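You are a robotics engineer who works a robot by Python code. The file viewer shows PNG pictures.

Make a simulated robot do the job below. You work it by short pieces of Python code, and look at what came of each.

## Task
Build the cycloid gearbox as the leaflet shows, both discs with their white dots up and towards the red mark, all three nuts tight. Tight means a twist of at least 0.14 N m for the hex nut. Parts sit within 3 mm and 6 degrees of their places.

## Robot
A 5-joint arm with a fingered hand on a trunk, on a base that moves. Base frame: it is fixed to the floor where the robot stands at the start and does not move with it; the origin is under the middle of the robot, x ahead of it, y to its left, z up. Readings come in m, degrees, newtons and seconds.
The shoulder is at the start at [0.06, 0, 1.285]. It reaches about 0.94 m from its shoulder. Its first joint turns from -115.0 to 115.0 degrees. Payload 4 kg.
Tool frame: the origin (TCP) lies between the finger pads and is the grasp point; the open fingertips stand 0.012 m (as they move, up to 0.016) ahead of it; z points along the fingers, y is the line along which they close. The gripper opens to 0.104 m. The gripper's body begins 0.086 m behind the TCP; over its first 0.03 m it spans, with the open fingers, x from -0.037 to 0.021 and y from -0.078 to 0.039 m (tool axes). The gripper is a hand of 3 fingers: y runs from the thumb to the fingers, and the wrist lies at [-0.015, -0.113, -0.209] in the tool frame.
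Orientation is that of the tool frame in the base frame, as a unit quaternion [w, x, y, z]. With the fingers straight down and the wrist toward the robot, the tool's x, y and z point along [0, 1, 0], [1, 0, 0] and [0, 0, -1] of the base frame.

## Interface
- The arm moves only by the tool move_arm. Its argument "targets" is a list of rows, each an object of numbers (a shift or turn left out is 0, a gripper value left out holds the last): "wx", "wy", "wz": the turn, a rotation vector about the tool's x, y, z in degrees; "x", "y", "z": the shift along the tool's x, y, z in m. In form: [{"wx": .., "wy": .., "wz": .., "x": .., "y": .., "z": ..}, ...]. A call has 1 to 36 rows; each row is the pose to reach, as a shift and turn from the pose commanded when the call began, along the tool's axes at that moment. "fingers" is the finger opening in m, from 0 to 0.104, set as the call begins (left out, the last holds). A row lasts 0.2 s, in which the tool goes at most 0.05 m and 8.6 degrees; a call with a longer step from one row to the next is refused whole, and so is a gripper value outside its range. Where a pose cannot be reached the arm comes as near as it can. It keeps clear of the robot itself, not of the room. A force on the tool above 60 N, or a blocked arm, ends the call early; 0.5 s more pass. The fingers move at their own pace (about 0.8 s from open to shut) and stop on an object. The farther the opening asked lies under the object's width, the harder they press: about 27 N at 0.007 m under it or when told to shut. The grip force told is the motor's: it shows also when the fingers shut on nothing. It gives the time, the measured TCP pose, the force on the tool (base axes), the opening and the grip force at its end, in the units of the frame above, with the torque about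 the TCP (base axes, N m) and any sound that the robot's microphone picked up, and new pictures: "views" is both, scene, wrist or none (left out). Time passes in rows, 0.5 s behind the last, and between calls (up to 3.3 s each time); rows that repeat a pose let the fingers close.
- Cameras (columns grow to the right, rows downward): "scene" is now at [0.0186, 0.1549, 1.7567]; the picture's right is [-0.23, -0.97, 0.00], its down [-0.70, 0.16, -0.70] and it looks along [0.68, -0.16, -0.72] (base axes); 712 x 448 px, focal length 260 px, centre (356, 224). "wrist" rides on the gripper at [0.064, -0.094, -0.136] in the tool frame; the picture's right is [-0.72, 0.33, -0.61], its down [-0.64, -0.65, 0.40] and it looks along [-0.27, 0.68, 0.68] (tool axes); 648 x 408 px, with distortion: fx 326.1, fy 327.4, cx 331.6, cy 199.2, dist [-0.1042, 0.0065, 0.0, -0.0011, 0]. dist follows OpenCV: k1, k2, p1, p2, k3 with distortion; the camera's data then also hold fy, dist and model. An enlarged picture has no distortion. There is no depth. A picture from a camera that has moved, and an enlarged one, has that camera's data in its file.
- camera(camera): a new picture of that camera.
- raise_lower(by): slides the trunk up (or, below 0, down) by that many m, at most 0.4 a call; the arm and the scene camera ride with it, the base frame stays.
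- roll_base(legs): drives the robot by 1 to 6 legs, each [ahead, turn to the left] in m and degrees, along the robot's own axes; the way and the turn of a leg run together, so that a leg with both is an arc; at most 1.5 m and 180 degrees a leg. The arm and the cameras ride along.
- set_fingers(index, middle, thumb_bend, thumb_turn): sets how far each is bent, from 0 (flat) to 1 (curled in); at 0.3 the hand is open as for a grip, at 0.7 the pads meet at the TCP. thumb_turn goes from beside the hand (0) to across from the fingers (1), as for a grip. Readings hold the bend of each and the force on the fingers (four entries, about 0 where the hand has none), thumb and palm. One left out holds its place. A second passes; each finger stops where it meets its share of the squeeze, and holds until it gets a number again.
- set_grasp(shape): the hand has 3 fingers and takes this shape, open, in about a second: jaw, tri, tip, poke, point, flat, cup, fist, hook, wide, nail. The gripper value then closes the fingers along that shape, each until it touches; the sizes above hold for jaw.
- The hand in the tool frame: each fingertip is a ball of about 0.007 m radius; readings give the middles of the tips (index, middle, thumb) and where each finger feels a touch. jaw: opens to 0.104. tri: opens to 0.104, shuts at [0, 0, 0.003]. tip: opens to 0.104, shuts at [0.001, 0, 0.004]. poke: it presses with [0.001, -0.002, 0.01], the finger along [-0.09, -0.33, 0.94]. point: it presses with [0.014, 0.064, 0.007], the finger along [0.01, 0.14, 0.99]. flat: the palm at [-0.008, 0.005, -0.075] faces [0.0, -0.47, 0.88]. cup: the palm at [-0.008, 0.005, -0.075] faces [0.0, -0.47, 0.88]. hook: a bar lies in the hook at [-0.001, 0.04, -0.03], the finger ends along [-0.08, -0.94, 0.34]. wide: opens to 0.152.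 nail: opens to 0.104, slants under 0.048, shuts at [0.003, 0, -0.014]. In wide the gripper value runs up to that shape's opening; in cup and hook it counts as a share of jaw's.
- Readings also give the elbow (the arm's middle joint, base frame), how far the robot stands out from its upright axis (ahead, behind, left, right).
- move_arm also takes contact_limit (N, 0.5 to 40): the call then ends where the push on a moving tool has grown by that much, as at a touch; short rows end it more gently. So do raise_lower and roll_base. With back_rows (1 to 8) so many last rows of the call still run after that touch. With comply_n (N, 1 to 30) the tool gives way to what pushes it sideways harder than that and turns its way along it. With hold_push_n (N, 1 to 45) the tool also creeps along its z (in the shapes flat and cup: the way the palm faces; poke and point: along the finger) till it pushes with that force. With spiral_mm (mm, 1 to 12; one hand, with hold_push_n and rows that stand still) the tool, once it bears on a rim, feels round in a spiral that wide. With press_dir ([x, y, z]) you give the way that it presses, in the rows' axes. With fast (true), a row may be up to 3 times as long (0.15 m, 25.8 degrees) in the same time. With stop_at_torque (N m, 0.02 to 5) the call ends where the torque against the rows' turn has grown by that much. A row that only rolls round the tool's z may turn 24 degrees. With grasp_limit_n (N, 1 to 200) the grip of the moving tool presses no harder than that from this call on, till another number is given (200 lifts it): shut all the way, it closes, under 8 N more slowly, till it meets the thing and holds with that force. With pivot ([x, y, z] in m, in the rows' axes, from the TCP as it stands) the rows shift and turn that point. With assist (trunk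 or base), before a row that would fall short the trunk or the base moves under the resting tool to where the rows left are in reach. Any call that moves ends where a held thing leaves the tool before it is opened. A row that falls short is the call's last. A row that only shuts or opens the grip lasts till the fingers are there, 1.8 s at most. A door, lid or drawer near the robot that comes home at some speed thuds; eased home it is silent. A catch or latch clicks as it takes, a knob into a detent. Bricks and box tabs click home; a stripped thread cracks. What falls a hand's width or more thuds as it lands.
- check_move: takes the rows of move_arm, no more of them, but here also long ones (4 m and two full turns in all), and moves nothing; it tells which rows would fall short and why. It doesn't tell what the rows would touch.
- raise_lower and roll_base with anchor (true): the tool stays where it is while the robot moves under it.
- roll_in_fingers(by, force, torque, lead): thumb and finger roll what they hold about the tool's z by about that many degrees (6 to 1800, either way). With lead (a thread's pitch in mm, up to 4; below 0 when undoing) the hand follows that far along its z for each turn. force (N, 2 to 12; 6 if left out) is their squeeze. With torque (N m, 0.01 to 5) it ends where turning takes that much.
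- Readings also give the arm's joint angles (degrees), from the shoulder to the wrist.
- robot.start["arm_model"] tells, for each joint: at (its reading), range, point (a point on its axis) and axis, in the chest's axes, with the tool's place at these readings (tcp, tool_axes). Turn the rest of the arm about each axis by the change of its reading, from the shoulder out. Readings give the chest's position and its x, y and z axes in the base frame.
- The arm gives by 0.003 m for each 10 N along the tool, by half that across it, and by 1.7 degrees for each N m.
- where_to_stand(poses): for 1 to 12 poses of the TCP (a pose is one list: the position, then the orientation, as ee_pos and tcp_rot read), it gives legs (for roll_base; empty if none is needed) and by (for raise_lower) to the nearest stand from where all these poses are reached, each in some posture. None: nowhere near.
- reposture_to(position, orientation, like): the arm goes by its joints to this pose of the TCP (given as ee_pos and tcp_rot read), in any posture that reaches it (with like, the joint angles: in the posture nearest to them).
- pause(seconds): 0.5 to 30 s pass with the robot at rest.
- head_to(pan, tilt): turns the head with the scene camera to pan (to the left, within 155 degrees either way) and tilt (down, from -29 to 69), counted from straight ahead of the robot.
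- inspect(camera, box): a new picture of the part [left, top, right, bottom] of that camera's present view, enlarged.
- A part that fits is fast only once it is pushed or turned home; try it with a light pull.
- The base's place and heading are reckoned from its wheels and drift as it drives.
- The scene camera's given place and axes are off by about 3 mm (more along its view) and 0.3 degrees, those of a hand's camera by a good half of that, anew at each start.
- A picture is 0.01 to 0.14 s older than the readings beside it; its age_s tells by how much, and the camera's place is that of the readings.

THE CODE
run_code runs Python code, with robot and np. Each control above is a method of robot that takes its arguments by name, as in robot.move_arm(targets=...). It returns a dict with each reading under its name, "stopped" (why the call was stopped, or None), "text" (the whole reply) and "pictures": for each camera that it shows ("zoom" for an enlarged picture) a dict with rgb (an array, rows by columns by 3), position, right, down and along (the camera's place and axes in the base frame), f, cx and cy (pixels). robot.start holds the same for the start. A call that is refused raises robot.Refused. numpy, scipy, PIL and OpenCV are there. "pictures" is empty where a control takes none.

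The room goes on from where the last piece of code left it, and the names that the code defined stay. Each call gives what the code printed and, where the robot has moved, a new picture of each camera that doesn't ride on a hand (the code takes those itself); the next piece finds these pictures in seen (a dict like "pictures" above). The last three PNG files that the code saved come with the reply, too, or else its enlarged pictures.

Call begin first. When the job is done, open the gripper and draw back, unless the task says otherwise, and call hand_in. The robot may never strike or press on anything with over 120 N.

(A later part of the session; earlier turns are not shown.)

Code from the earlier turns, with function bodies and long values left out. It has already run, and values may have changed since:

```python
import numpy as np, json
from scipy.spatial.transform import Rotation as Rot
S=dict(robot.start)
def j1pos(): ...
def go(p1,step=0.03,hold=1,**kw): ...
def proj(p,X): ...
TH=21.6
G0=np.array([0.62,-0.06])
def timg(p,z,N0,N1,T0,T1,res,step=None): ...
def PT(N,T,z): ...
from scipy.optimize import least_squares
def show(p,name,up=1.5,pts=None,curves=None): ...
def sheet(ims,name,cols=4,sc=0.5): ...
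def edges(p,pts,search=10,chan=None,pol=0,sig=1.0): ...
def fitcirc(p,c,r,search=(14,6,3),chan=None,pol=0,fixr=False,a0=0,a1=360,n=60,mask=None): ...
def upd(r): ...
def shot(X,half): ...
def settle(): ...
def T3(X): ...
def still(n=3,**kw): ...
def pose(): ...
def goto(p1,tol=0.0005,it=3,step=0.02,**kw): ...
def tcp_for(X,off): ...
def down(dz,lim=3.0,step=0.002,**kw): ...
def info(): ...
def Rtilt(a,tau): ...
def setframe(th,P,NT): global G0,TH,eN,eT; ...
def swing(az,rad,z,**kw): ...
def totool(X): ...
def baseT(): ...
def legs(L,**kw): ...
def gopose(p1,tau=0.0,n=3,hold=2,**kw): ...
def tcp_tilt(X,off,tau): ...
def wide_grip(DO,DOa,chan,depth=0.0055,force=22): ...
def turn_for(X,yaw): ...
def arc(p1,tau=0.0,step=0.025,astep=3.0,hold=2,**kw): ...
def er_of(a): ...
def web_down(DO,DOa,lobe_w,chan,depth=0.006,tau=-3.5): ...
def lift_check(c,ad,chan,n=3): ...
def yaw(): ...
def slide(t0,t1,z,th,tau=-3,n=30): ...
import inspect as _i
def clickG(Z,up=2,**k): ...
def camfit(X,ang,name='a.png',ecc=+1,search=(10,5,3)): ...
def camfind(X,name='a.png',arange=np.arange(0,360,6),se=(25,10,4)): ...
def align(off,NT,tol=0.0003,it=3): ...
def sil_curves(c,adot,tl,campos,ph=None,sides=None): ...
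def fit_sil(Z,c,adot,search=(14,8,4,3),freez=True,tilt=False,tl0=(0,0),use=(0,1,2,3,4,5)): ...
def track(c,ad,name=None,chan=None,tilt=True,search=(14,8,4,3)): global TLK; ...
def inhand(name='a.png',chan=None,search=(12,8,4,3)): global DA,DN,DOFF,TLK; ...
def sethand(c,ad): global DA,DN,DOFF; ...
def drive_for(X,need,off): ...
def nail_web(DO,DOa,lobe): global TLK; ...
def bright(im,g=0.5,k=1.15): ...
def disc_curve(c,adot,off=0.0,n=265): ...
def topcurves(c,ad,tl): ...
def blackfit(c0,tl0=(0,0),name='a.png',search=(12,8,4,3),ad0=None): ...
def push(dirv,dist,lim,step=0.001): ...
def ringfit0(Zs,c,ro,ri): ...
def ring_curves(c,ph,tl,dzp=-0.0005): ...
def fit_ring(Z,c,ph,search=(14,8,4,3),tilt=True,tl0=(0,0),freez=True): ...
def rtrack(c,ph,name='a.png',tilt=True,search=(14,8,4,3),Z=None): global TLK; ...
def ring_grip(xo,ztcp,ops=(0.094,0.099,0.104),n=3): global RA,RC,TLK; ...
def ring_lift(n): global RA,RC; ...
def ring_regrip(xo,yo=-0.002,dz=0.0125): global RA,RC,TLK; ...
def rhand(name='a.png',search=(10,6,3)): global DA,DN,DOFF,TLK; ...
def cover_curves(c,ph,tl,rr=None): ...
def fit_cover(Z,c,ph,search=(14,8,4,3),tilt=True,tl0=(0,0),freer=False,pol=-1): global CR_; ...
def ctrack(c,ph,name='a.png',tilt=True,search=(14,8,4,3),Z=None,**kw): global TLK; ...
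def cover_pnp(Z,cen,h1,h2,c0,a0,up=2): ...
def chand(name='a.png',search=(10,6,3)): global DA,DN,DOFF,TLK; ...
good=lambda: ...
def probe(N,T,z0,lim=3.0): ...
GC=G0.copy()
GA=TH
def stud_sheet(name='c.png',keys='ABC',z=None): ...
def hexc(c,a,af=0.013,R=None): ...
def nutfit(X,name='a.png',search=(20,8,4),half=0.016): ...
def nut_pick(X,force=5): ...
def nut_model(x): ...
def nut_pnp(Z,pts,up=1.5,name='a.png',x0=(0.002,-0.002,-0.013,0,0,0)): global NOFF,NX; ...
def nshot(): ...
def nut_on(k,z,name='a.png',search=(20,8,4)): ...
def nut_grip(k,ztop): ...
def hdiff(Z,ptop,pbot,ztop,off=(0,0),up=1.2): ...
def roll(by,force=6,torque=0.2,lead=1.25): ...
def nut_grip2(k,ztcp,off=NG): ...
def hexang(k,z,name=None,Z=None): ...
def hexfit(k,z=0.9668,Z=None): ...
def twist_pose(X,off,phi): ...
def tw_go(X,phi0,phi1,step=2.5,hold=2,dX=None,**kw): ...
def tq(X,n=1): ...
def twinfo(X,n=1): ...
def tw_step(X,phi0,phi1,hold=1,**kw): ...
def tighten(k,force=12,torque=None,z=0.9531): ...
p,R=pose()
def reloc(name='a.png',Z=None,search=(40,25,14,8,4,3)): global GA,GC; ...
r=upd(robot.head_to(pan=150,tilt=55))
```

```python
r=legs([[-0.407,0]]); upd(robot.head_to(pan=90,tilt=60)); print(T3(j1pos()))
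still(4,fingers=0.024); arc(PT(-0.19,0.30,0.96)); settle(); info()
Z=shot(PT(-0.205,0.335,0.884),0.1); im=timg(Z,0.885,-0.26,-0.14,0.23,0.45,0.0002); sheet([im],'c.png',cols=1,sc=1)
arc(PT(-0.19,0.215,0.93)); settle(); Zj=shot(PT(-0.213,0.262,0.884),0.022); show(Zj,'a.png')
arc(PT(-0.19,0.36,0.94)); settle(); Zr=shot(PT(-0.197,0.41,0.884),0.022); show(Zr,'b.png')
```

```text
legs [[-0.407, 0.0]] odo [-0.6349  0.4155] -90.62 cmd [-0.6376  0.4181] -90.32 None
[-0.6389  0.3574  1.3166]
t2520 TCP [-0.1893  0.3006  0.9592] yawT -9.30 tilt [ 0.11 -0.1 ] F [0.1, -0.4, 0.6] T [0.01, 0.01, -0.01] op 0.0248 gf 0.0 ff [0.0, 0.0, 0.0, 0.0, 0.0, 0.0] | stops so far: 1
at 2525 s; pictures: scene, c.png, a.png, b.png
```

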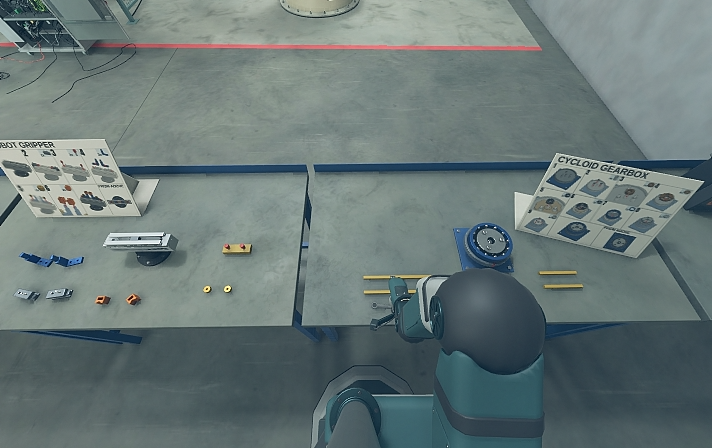

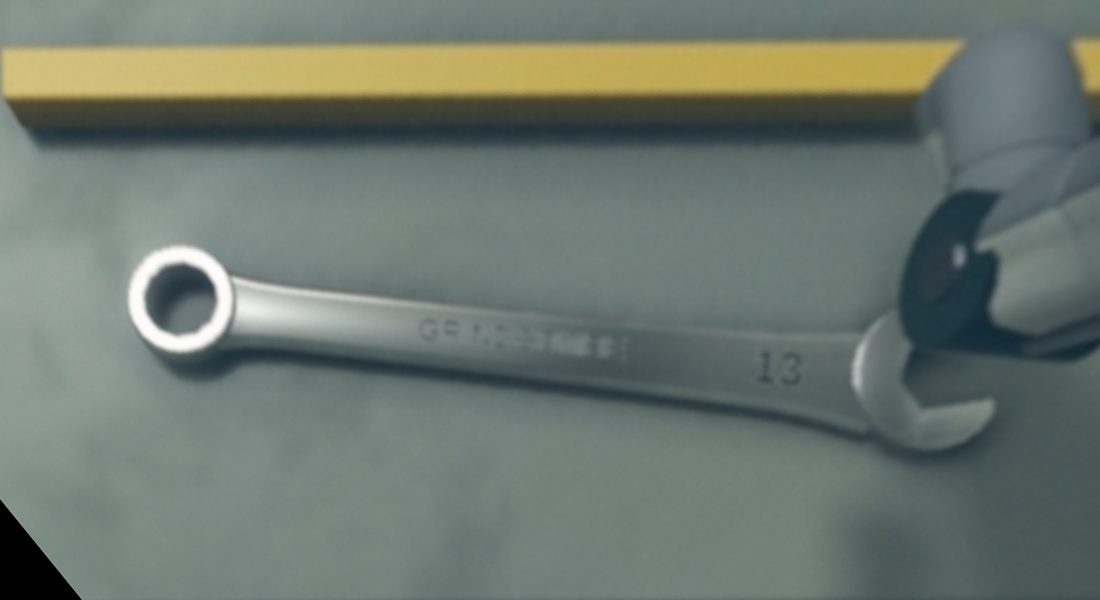

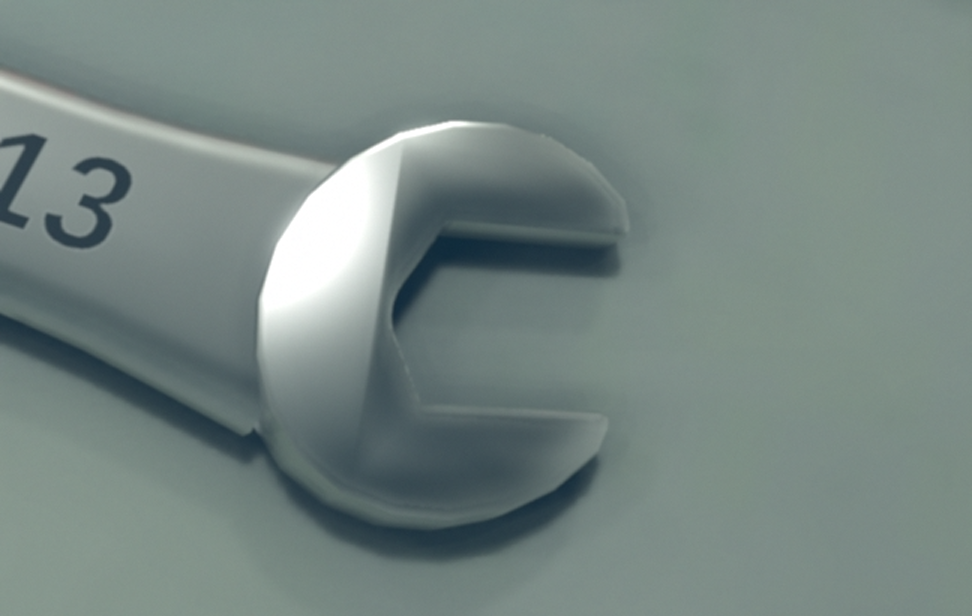

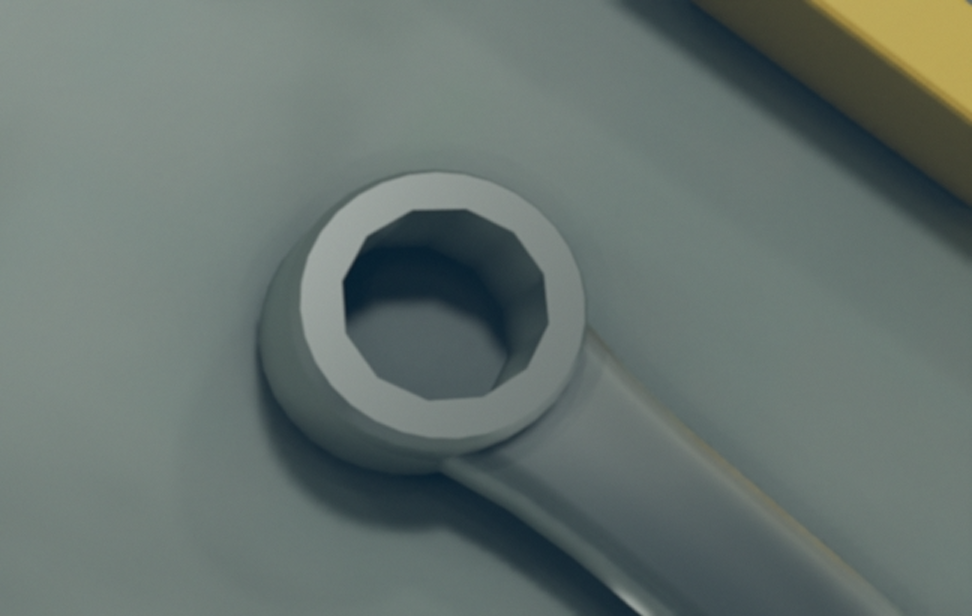

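```python
arc(PT(-0.165,0.275,0.945)); settle(); Zj2=shot(PT(-0.213,0.262,0.884),0.022); show(Zj2,'a.png')
ims=[timg(Z_,0.8855,-0.235,-0.195,0.245,0.285,0.00005) for Z_ in (Zj,Zj2)]
sheet(ims,'b.png',cols=2,sc=1)
print(T3(Zj['position']),T3(Zj2['position']))
```

```text
[-0.2593  0.3103  1.0667] [-0.2455  0.3598  1.0813]
at 2527 s; pictures: scene, a.png, b.png
```

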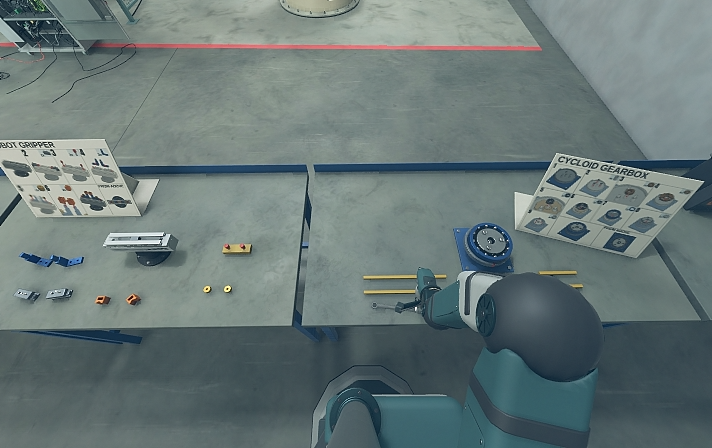

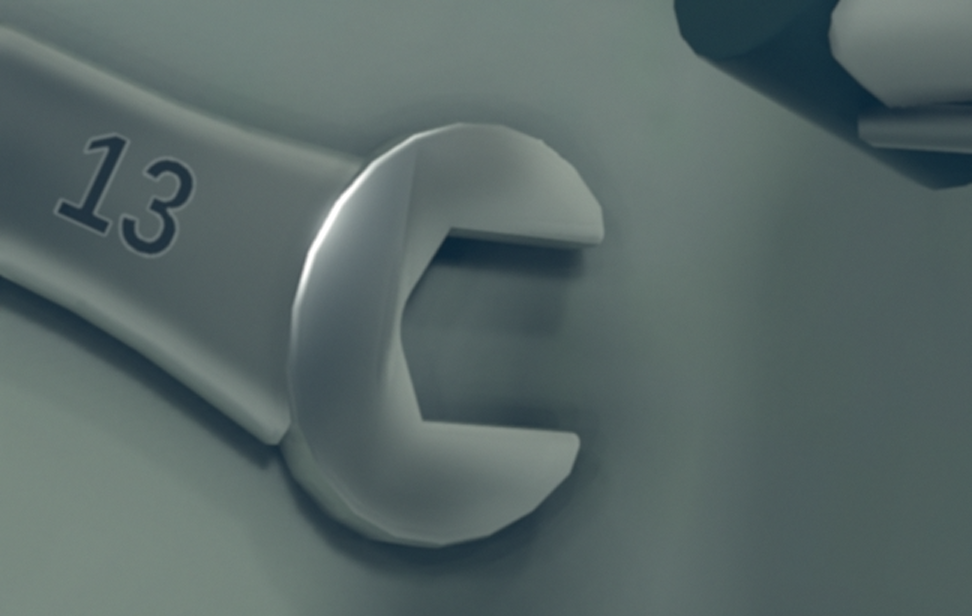

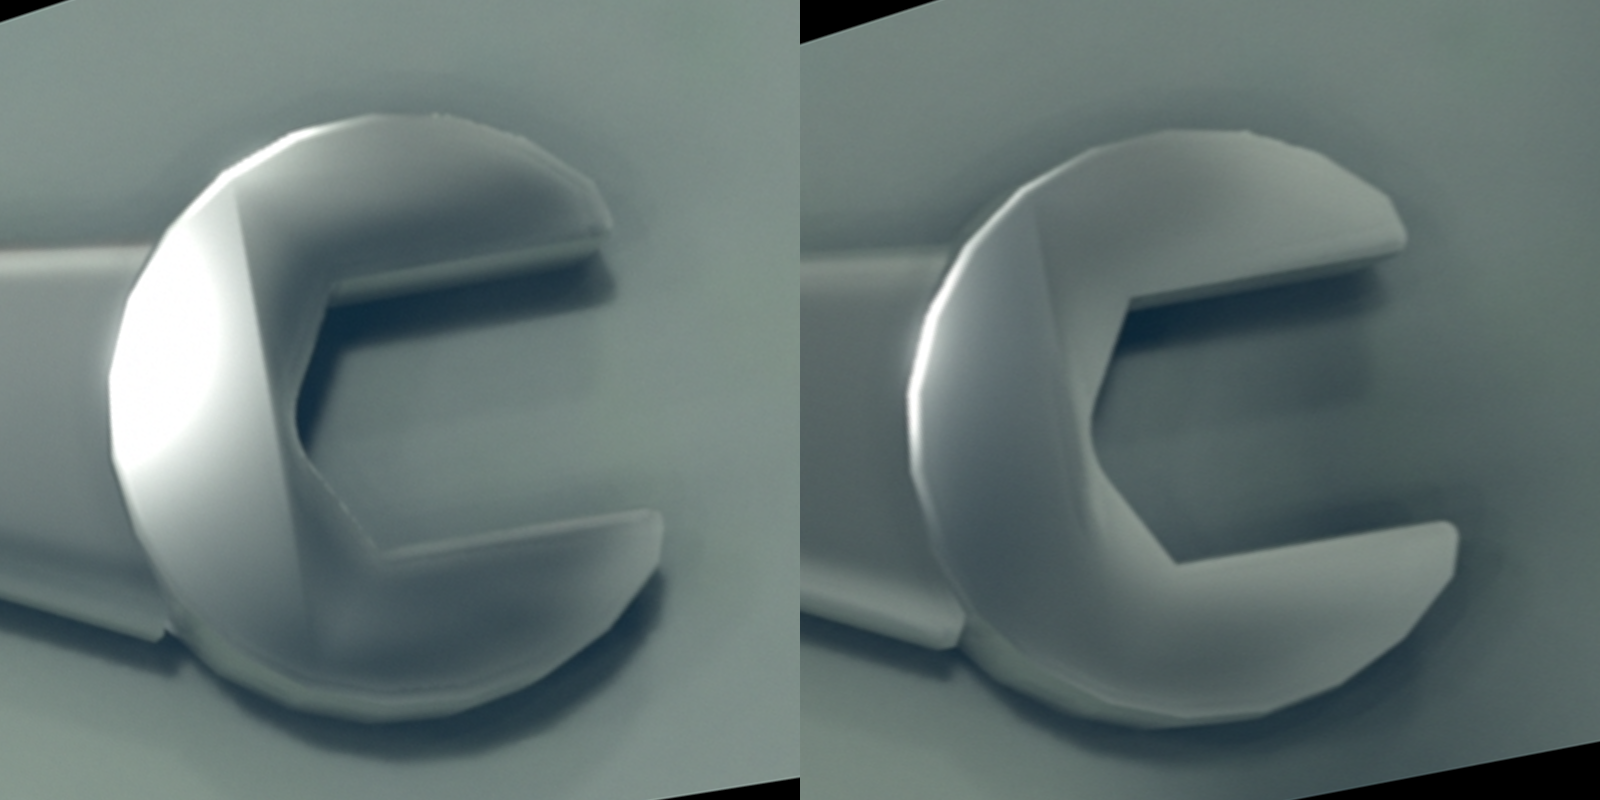

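```python
WR0=dict(jaw=(-0.2154,0.2636),ring=(-0.2,0.4138))
arc(PT(-0.195,0.333,0.945)); upd(robot.set_grasp(shape='poke')); ft=np.array(S['fingertips'][0]); ft=np.array([0.0013,0.0029,0.0037])
s0=np.array([-0.191,0.3315]); goto(tcp_for(PT(s0[0],s0[1],0.905),ft)); align(ft,s0); show(shot(PT(-0.2,0.333,0.885),0.03),'a.png')
r=down(0.02,lim=1.5,step=0.002); info(); p,R=pose(); zb=(p+R@ft)[2]; print(zb)
if 0.8865<zb<0.889:
    r=go(tcp_for(PT(-0.2068,0.3332,zb+0.0005),ft),step=0.002,hold=2,contact_limit=4); info()
p,R=pose(); print(T3(p+R@ft)); go(p+[0,0,0.03],step=0.01); arc(PT(-0.19,0.27,0.96)); settle()
Z=shot(PT(-0.21,0.335,0.884),0.1); im=timg(Z,0.885,-0.27,-0.15,0.23,0.45,0.0002); sheet([im],'c.png',cols=1,sc=1)
```

```text
aligned [-0.1912  0.3313  0.9051]
t2538 TCP [-0.195   0.3298  0.8914] yawT -5.27 tilt [-0.11  0.01] F [-0.7, -0.4, 1.2] T [0.0, -0.01, -0.01] op 0.0001 gf 0.1 ff [1.5, 0.0, 0.0, 0.0, 0.0, 0.0] | stops so far: 1
stopped in row 10: touch
0.8877019748424781
t2540 TCP [-0.2084  0.3331  0.8914] yawT -5.53 tilt [ 0.18 -0.06] F [-0.7, -0.2, 0.6] T [-0.02, -0.01, 0.0] op 0.0001 gf 0.2 ff [0.0, 0.1, 0.1, 0.0, 0.0, 0.1] | stops so far: 1
[-0.2054  0.3341  0.8877]
at 2543 s; pictures: scene, a.png, c.png
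```

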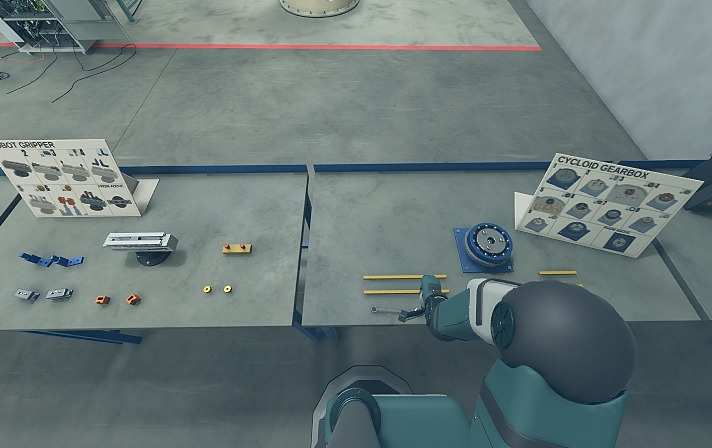

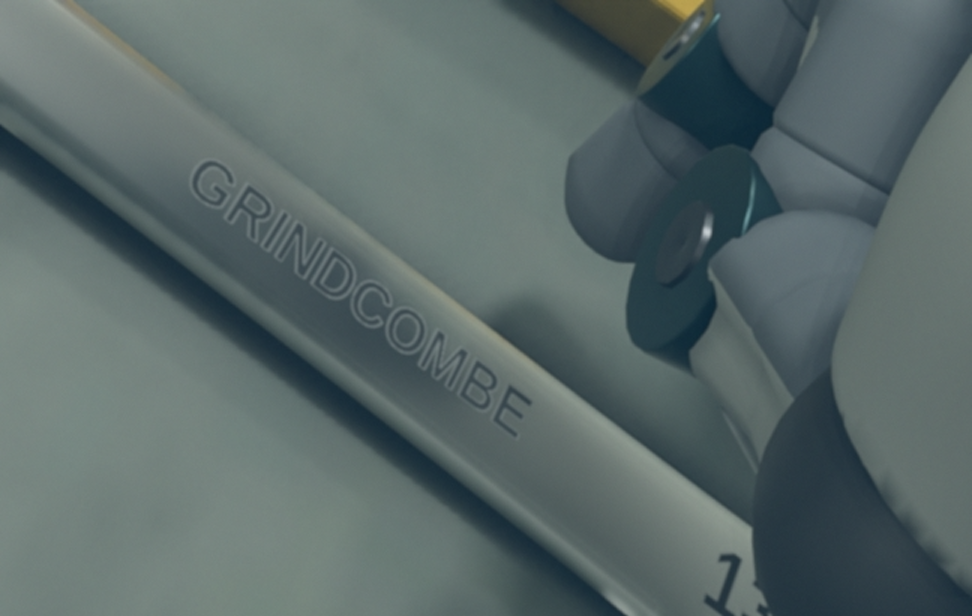

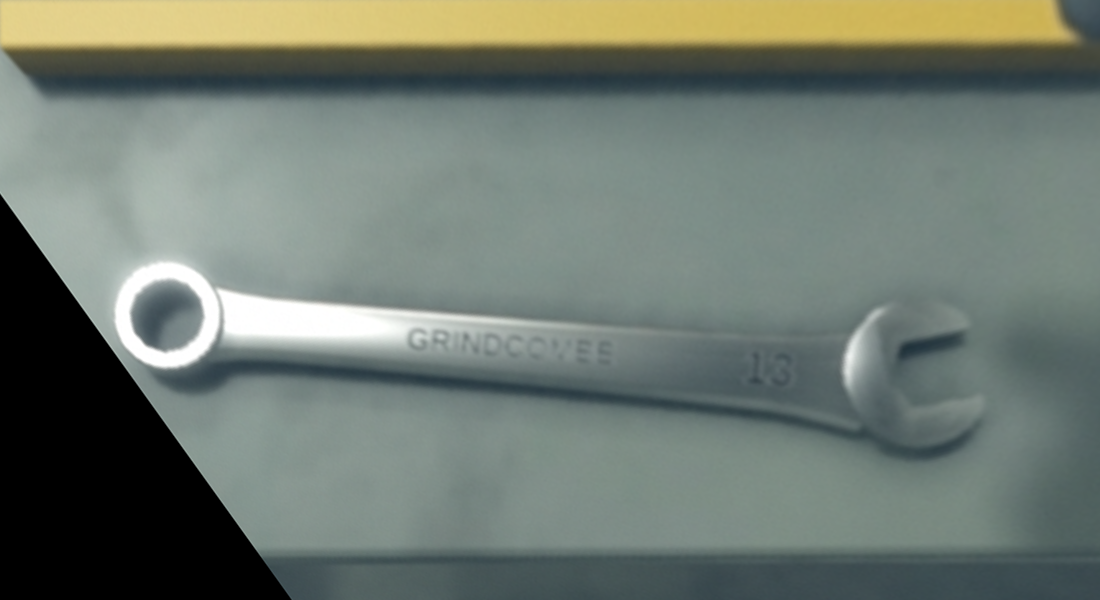

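```python
upd(robot.set_grasp(shape='nail')); still(5,fingers=0.025)
MID=np.array([0.0027,-0.0008,-0.0142])
def wr_pick(N,T,force=8):
    still(3,fingers=0.025); g=tcp_for(PT(N,T,0.897),MID); goto(g+[0,0,0.025],it=1); r=down(0.023,lim=3,step=0.004); align(MID,(N,T)); settle()
    show(shot(PT(N,T,0.884),0.025),'b.png')
    r=down(0.014,lim=2,step=0.001); info(); print(r.get('touch'))
    if pose()[0][2]>0.875: print('too high'); return False
    r=upd(robot.move_arm(targets=[dict(x=0.0)]*4,hold_push_n=3))
    r=upd(robot.move_arm(targets=[dict(x=0.0)]*8,fingers=0.0,grasp_limit_n=force,hold_push_n=3)); info(); print(S['fingertips'],S.get('touch'))
    return True
ok=wr_pick(-0.2208,0.334)
if ok:
    Zw0=shot(PT(-0.221,0.334,0.884),0.09); Zw0['pose']=pose(); show(Zw0,'c.png')
    r=upd(robot.move_arm(targets=[dict(z=-0.002*k) for k in (1,2,3,4,5,6,6,6)])); info(); print(S['fingertips'],S.get('touch'),S['mean force'])
    p,R=pose(); Zw1=shot(p+R@[0,0,-0.01],0.09); Zw1['pose']=(p,R); show(Zw1,'a.png')
```

```text
aligned [-0.2201  0.3344  0.8996]
t2558 TCP [-0.2206  0.332   0.8733] yawT -5.57 tilt [-0.   -0.01] F [0.3, 0.1, 2.4] T [0.04, -0.02, 0.01] op 0.0254 gf 0.0 ff [2.0, 0.0, 0.0, 0.1, 0.0, 0.0] | stops so far: 1
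stopped in row 14: touch
[[0.0057, 0.0148, -0.0067], None, None]
t2562 TCP [-0.2212  0.3318  0.8736] yawT -5.56 tilt [-0.04 -0.07] F [0.1, -0.6, 2.7] T [0.05, 0.04, -0.02] op 0.0082 gf 4.7 ff [5.0, 0.1, 0.0, 0.0, 4.9, 0.0] | stops so far: 1
[[0.0035, 0.0102, -0.014], [-0.0087, -0.0029, -0.0539], [0.0027, -0.0131, -0.0161]] [[0.0044, 0.005, -0.0105], None, [0.003, -0.0077, -0.0111]]
t2563 TCP [-0.221   0.331   0.8845] yawT -5.63 tilt [-0.09 -0.02] F [-0.3, -0.1, -0.1] T [-0.02, -0.02, -0.01] op 0.0047 gf 8.1 ff [7.4, 0.0, 0.0, 0.1, 7.2, 0.0] | stops so far: 1
[[0.0032, 0.0063, -0.0139], [-0.009, -0.0011, -0.0579], [0.0027, -0.0144, -0.0139]] [[0.003, 0.0032, -0.0113], None, [0.002, -0.0091, -0.006]] [-0.27, -0.29, -1.04]
at 2563 s; pictures: scene, b.png, c.png, a.png
```

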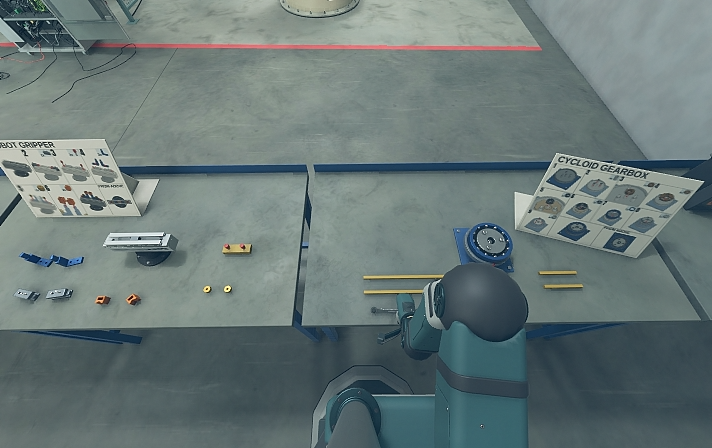

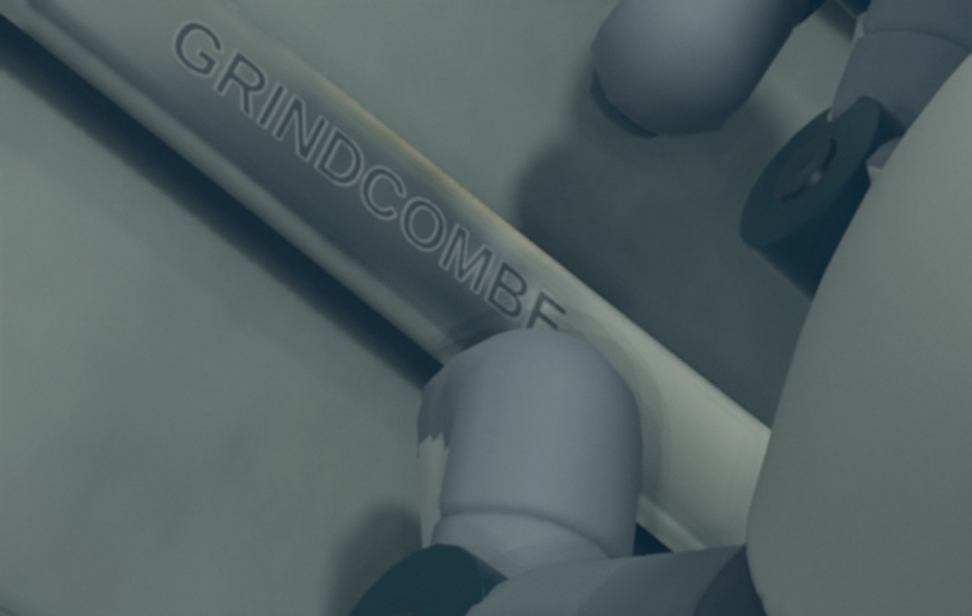

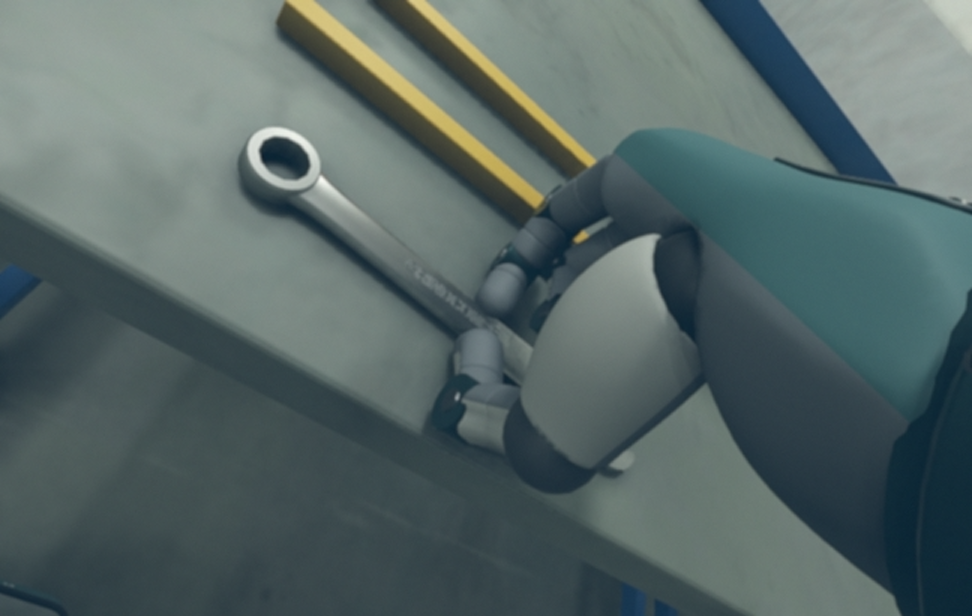

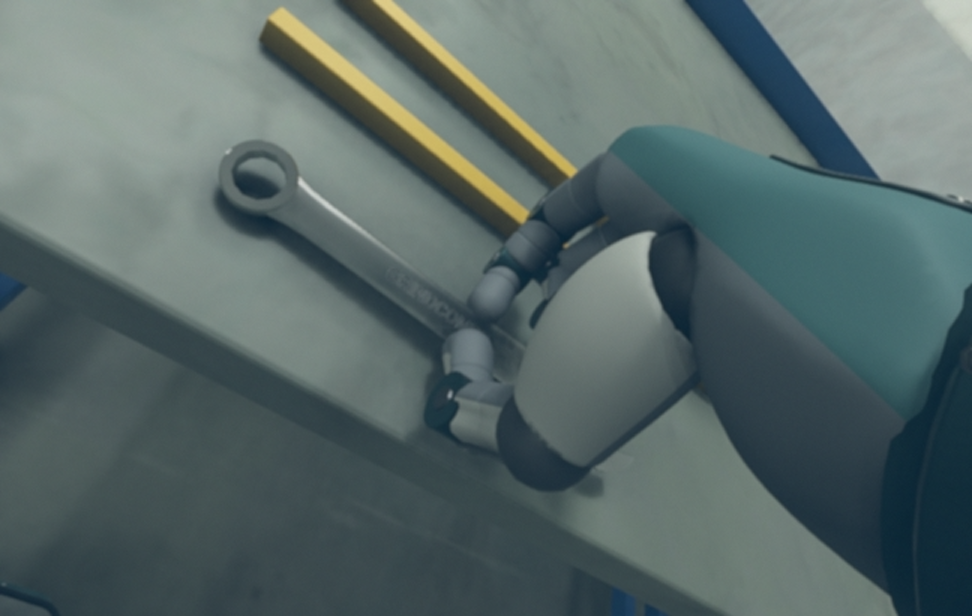

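```python
r=down(0.012,lim=1.5,step=0.001); info(); print(S['fingertips'],S.get('touch'))
p,R=pose(); show(shot(p+R@[0,0,-0.01],0.09),'a.png')
still(5,fingers=0.026); info(); p,R=pose(); show(shot(p+R@[0,0,-0.01],0.09),'b.png')
```

```text
t2565 TCP [-0.2201  0.3317  0.8789] yawT -5.62 tilt [-0.02  0.01] F [-1.2, -0.1, 0.6] T [0.02, 0.02, -0.01] op 0.0048 gf 7.9 ff [9.9, 0.0, 0.1, 0.0, 9.9, 0.1] | stops so far: 1
stopped in row 7: touch
[[0.0042, 0.0076, -0.0137], [-0.0094, -0.0019, -0.0578], [0.0037, -0.0131, -0.0145]] [[0.0036, 0.0025, -0.0116], None, [-0.0005, -0.0087, -0.007]]
t2567 TCP [-0.2202  0.3311  0.8791] yawT -5.63 tilt [-0.07  0.01] F [0.0, -0.8, 0.4] T [-0.05, -0.01, 0.0] op 0.0259 gf 0.1 ff [0.1, 0.0, 0.0, 0.1, 0.1, 0.0] | stops so far: 1
at 2567 s; pictures: scene, a.png, b.png
```

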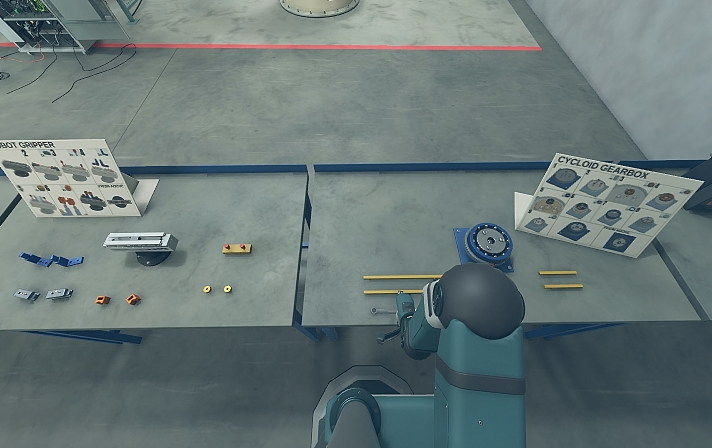

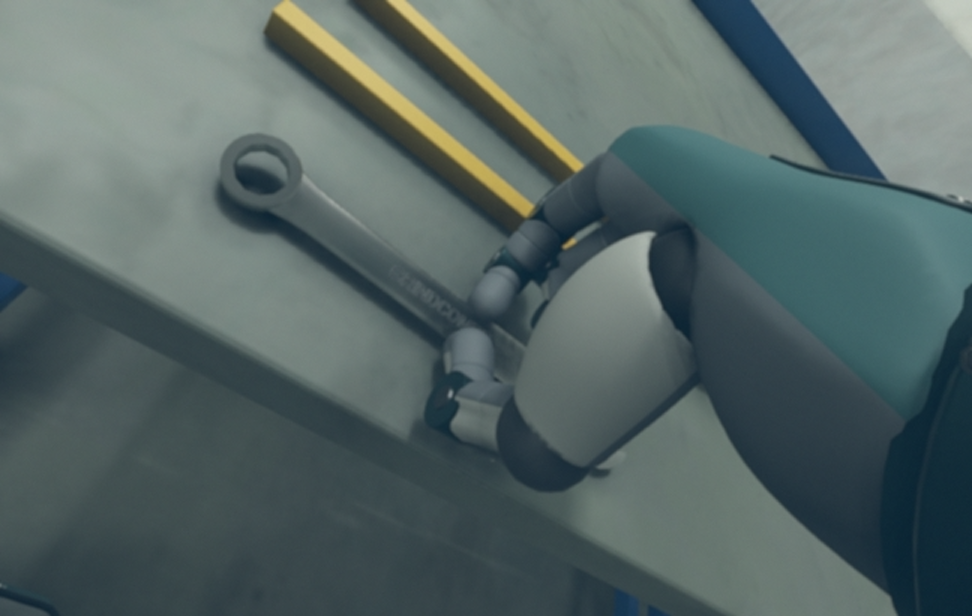

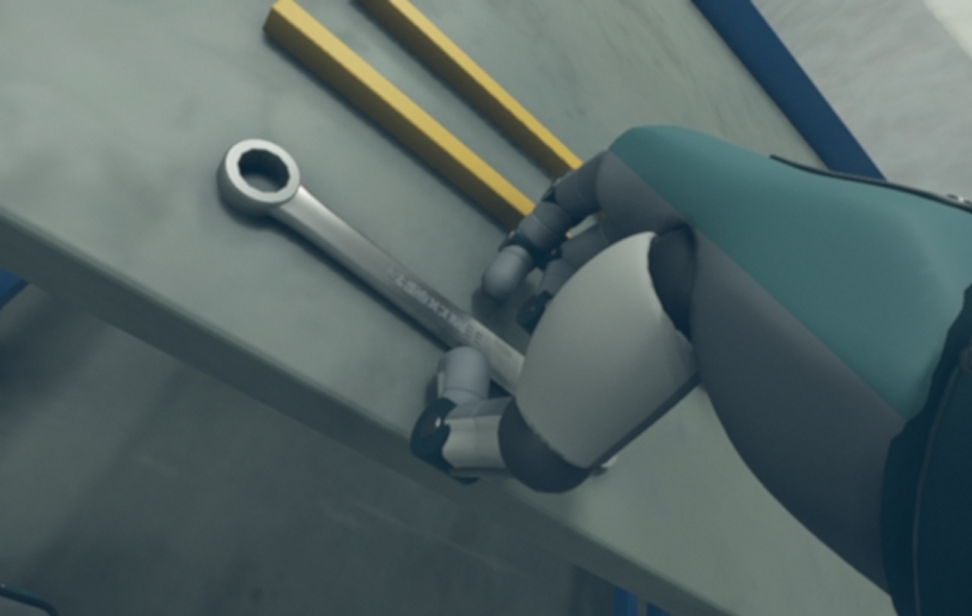

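```python
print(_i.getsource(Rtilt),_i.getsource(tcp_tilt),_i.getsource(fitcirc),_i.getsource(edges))
p,R=pose(); go(p+[0,0,0.012],hold=2); settle()
Z=shot(PT(-0.218,0.37,0.884),0.06); im=timg(Z,0.8845,-0.25,-0.19,0.31,0.44,0.0001); sheet([im],'c.png',cols=1,sc=1)
```

```text
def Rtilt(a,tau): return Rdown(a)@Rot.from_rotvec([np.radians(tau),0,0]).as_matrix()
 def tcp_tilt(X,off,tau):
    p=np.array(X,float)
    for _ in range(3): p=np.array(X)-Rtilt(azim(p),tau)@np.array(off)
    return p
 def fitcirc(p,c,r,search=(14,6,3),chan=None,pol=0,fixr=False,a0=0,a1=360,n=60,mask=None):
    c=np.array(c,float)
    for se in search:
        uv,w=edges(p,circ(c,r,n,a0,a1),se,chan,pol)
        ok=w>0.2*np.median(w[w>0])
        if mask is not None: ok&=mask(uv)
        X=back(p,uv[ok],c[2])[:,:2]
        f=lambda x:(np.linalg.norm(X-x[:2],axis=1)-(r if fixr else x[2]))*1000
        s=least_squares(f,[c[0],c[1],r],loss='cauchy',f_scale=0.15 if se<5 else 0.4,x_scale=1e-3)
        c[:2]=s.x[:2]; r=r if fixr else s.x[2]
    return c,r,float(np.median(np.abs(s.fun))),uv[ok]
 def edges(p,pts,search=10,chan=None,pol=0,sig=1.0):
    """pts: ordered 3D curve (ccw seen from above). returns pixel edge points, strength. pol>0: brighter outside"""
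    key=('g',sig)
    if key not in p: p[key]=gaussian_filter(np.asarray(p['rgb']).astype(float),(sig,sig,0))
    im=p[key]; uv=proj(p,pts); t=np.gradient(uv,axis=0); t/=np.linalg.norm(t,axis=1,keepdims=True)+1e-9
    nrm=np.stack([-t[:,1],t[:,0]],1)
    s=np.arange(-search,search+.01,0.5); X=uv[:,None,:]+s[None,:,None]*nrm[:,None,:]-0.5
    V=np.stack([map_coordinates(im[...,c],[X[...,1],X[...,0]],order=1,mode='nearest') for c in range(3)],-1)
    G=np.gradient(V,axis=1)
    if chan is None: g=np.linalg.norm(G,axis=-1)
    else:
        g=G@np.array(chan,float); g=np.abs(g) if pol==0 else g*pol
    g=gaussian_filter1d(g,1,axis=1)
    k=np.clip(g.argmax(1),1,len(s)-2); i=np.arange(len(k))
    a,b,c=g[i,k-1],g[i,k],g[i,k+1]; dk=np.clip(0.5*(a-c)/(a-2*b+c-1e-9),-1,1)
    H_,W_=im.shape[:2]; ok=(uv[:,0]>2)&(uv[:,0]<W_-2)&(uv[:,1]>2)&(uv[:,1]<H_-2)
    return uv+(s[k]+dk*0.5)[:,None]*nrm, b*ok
at 2568 s; pictures: scene, c.png
```

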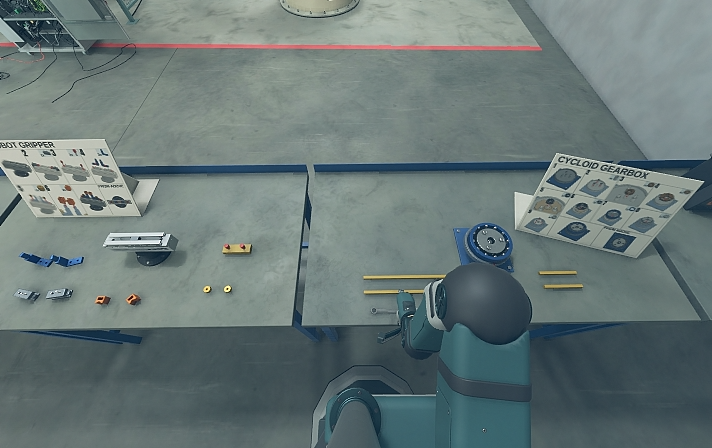

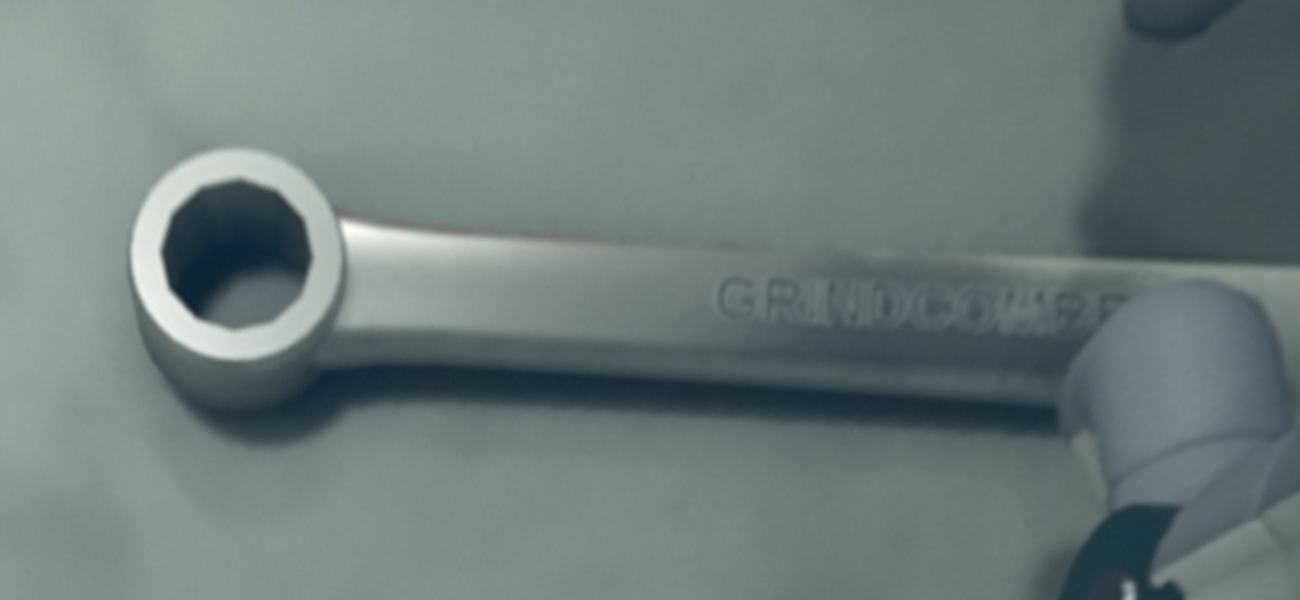

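```python
def wring_curves(x,p,R):
    Rm=R@Rot.from_rotvec(np.radians([x[3],x[4],0])).as_matrix(); t=np.radians(np.linspace(0,360,61)); c=p+R@x[:3]
    return [c+np.stack([r*np.cos(t),r*np.sin(t),0*t],1)@Rm.T for r in (0.0104,0.00715)]
def wring(x0,name=None,search=(12,6,3)):
    p,R=pose(); x=np.array(x0,float); Z=shot(p+R@x[:3],0.02)
    for se in search:
        cv=wring_curves(x,p,R); E=[];Nn=[];Wt=[]
        for i,P in enumerate(cv):
            uv,w=edges(Z,P,se); u0=proj(Z,P); t=np.gradient(u0,axis=0); t/=np.linalg.norm(t,axis=1,keepdims=True); E.append(uv);Nn.append(np.stack([-t[:,1],t[:,0]],1));Wt.append(w)
        E=np.vstack(E);Nn=np.vstack(Nn);Wt=np.concatenate(Wt); ok=Wt>0.3*np.median(Wt)
        f=lambda x:((proj(Z,np.vstack(wring_curves(x,p,R)))-E)*Nn).sum(1)[ok]
        s=least_squares(f,x,loss='cauchy',f_scale=1.0,x_scale=[1e-3]*3+[1,1]); x=s.x
    print('   wring tool',x[:3].round(4),'rot',x[3:].round(1),'world',T3(p+R@x[:3]),'res',np.median(np.abs(s.fun)).round(2))
    if name: show(Z,name,curves=wring_curves(x,p,R))
    return x
TAU=-4; N_,T_=-0.2218,0.334
gopose(tcp_tilt(PT(N_,T_,0.9),MID,TAU),TAU); align(MID,(N_,T_)); r=down(0.016,lim=2,step=0.001); info(); print(r.get('touch'))
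r=upd(robot.move_arm(targets=[dict(x=0.0)]*5,hold_push_n=3)); info(); print(r.get('touch'))
r=upd(robot.move_arm(targets=[dict(x=0.0)]*12,fingers=0.0,grasp_limit_n=5,hold_push_n=3)); info(); print(S['fingertips'],S.get('touch'))
xw=wring(np.r_[totool(PT(-0.2175,0.4155,0.888)),4,0],'a.png',search=(30,14,6,3))
p,R=pose(); show(shot(p+R@[0.002,0,-0.011],0.02),'b.png')
```

```text
aligned [-0.2221  0.3331  0.9014]
t2576 TCP [-0.2201  0.3299  0.8742] yawT -5.83 tilt [-0.02  3.88] F [0.7, -0.9, 0.6] T [0.0, 0.0, 0.0] op 0.0259 gf 0.0 ff [0.0, 0.0, 0.0, 0.1, 0.6, 0.0] | stops so far: 1
stopped in row 15: touch
[None, None, [-0.0013, -0.0215, -0.0069]]
t2577 TCP [-0.2197  0.3304  0.8742] yawT -5.76 tilt [-0.02  3.89] F [0.6, 0.0, 3.6] T [-0.02, 0.06, 0.0] op 0.0261 gf 0.1 ff [0.0, 0.1, 0.1, 0.0, 3.4, 0.1] | stops so far: 1
[None, None, [-0.0006, -0.0222, -0.0069]]
t2580 TCP [-0.2203  0.3306  0.8738] yawT -5.82 tilt [0.07 3.89] F [0.0, -0.6, 3.5] T [0.04, -0.01, 0.0] op 0.0072 gf 4.8 ff [7.6, 0.0, 0.0, 0.1, 7.1, 0.0] | stops so far: 1
[[0.0037, 0.01, -0.0127], [-0.0092, -0.0036, -0.0566], [0.0029, -0.0128, -0.0146]] [[0.0015, 0.005, -0.0096], None, [0.0031, -0.0078, -0.0115]]
   wring tool [ 0.0854 -0.0042 -0.0148] rot [4.8 0.4] world [-0.2168  0.416   0.8884] res 1.3
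at 2580 s; pictures: scene, a.png, b.png
```

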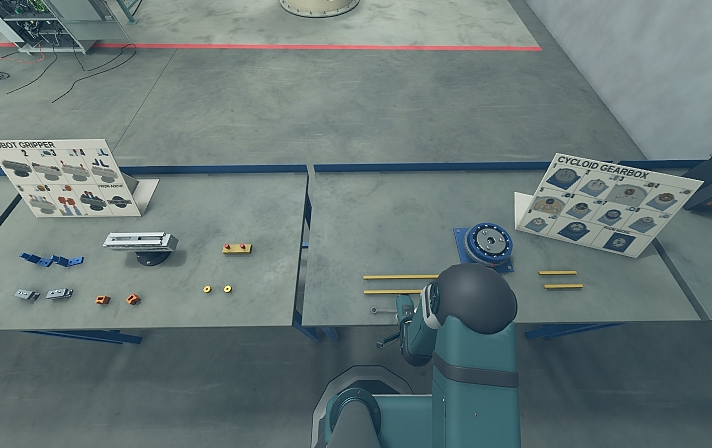

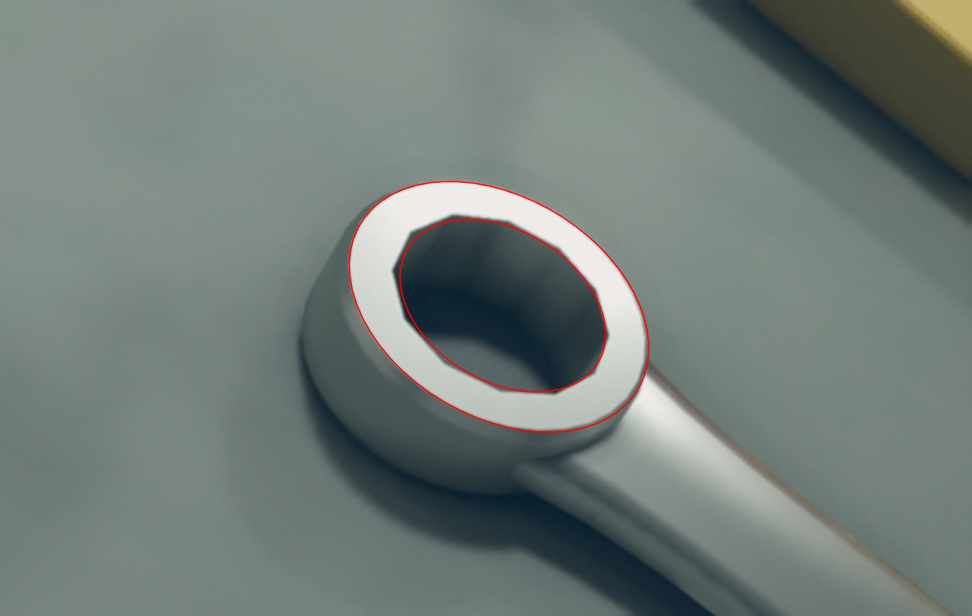

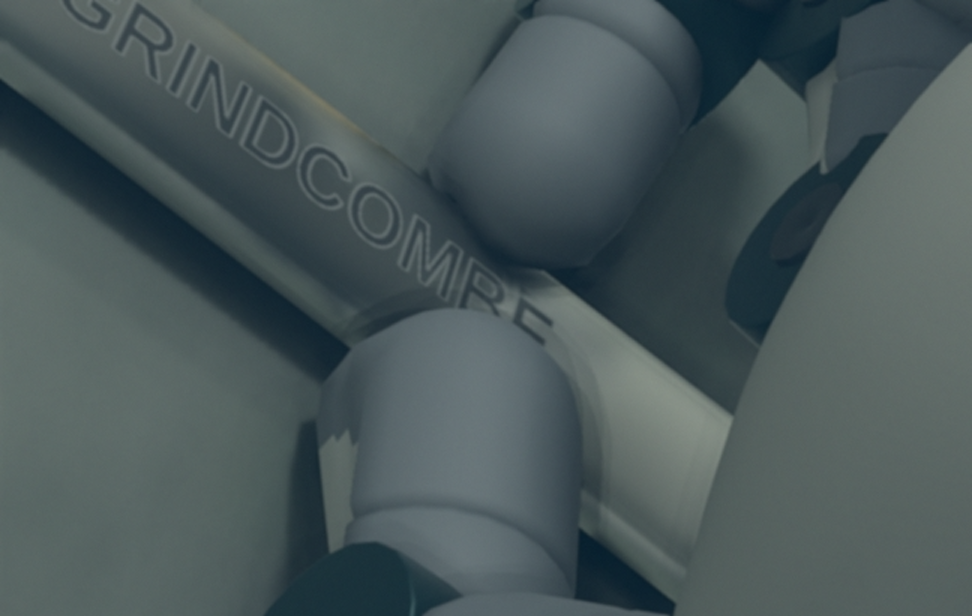

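```python
xw0=xw.copy()
r=upd(robot.move_arm(targets=[dict(z=-0.002*k) for k in (0.5,1,2,3,4,5,5,5)])); info(); print(S['fingertips'],S.get('touch'),S['mean force'])
xw=wring(xw,'a.png',search=(30,14,6,3))
for i in range(4):
    upd(robot.pause(seconds=3)); print(S['clock'],S['opening'],S['finger forces'],S.get('touch'),S['mean force']); xw=wring(xw,'b.png',search=(20,10,6,3))
    if abs(xw[3]-xw0[3])>25: break
p,R=pose(); show(shot(p+R@[0.002,0,-0.011],0.02),'c.png')
```

```text
t2582 TCP [-0.2206  0.3308  0.8819] yawT -5.82 tilt [0.05 3.86] F [-0.4, 0.3, -0.6] T [0.0, 0.0, -0.01] op 0.0067 gf 5.1 ff [6.3, 0.1, 0.0, 0.0, 7.9, 0.0] | stops so far: 1
[[0.0037, 0.01, -0.0127], [-0.0092, -0.0036, -0.0566], [0.0029, -0.0128, -0.0146]] [[0.0025, 0.0051, -0.009], None, [0.0041, -0.0085, -0.0092]] [0.06, 0.05, -0.72]
   wring tool [ 0.0856 -0.0026 -0.0132] rot [ 0.9 -0.4] world [-0.2154  0.4163  0.895 ] res 1.33
2584.7 0.0065 [4.6, 0.0, 0.0, 0.1, 4.0, 0.0] [[0.0028, 0.003, -0.0123], None, [0.0065, -0.0096, -0.0084]] [-0.03, -0.06, -0.67]
   wring tool [ 0.0843 -0.0063 -0.0165] rot [10.9 -9.8] world [-0.2194  0.4154  0.898 ] res 1.9
2587.7 0.006 [5.9, 0.0, 0.0, 0.0, 5.0, 0.1] [[0.0032, 0.0057, -0.0098], None, [0.0027, -0.008, -0.0082]] [0.02, -0.03, -0.65]
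   wring tool [ 0.0855 -0.0091 -0.0184] rot [21.6 -8.8] world [-0.2221  0.4169  0.8997] res 1.47
2590.7 0.0055 [4.8, 0.1, 0.0, 0.0, 4.3, 0.0] [[0.0016, 0.0037, -0.0099], None, [-0.0003, -0.0093, -0.0068]] [-0.04, 0.03, -0.72]
   wring tool [ 0.0867  0.0001 -0.0043] rot [ 3.5 -0.6] world [-0.212   0.4171  0.8864] res 0.96
2593.7 0.0055 [4.9, 0.1, 0.0, 0.1, 4.2, 0.0] [[0.0019, 0.0037, -0.0096], None, [-0.0012, -0.0093, -0.0073]] [0.05, 0.17, -0.7]
   wring tool [ 0.0866  0.0002 -0.0044] rot [ 3.6 -0.1] world [-0.2119  0.417   0.8864] res 1.06
at 2594 s; pictures: scene, a.png, b.png, c.png
```

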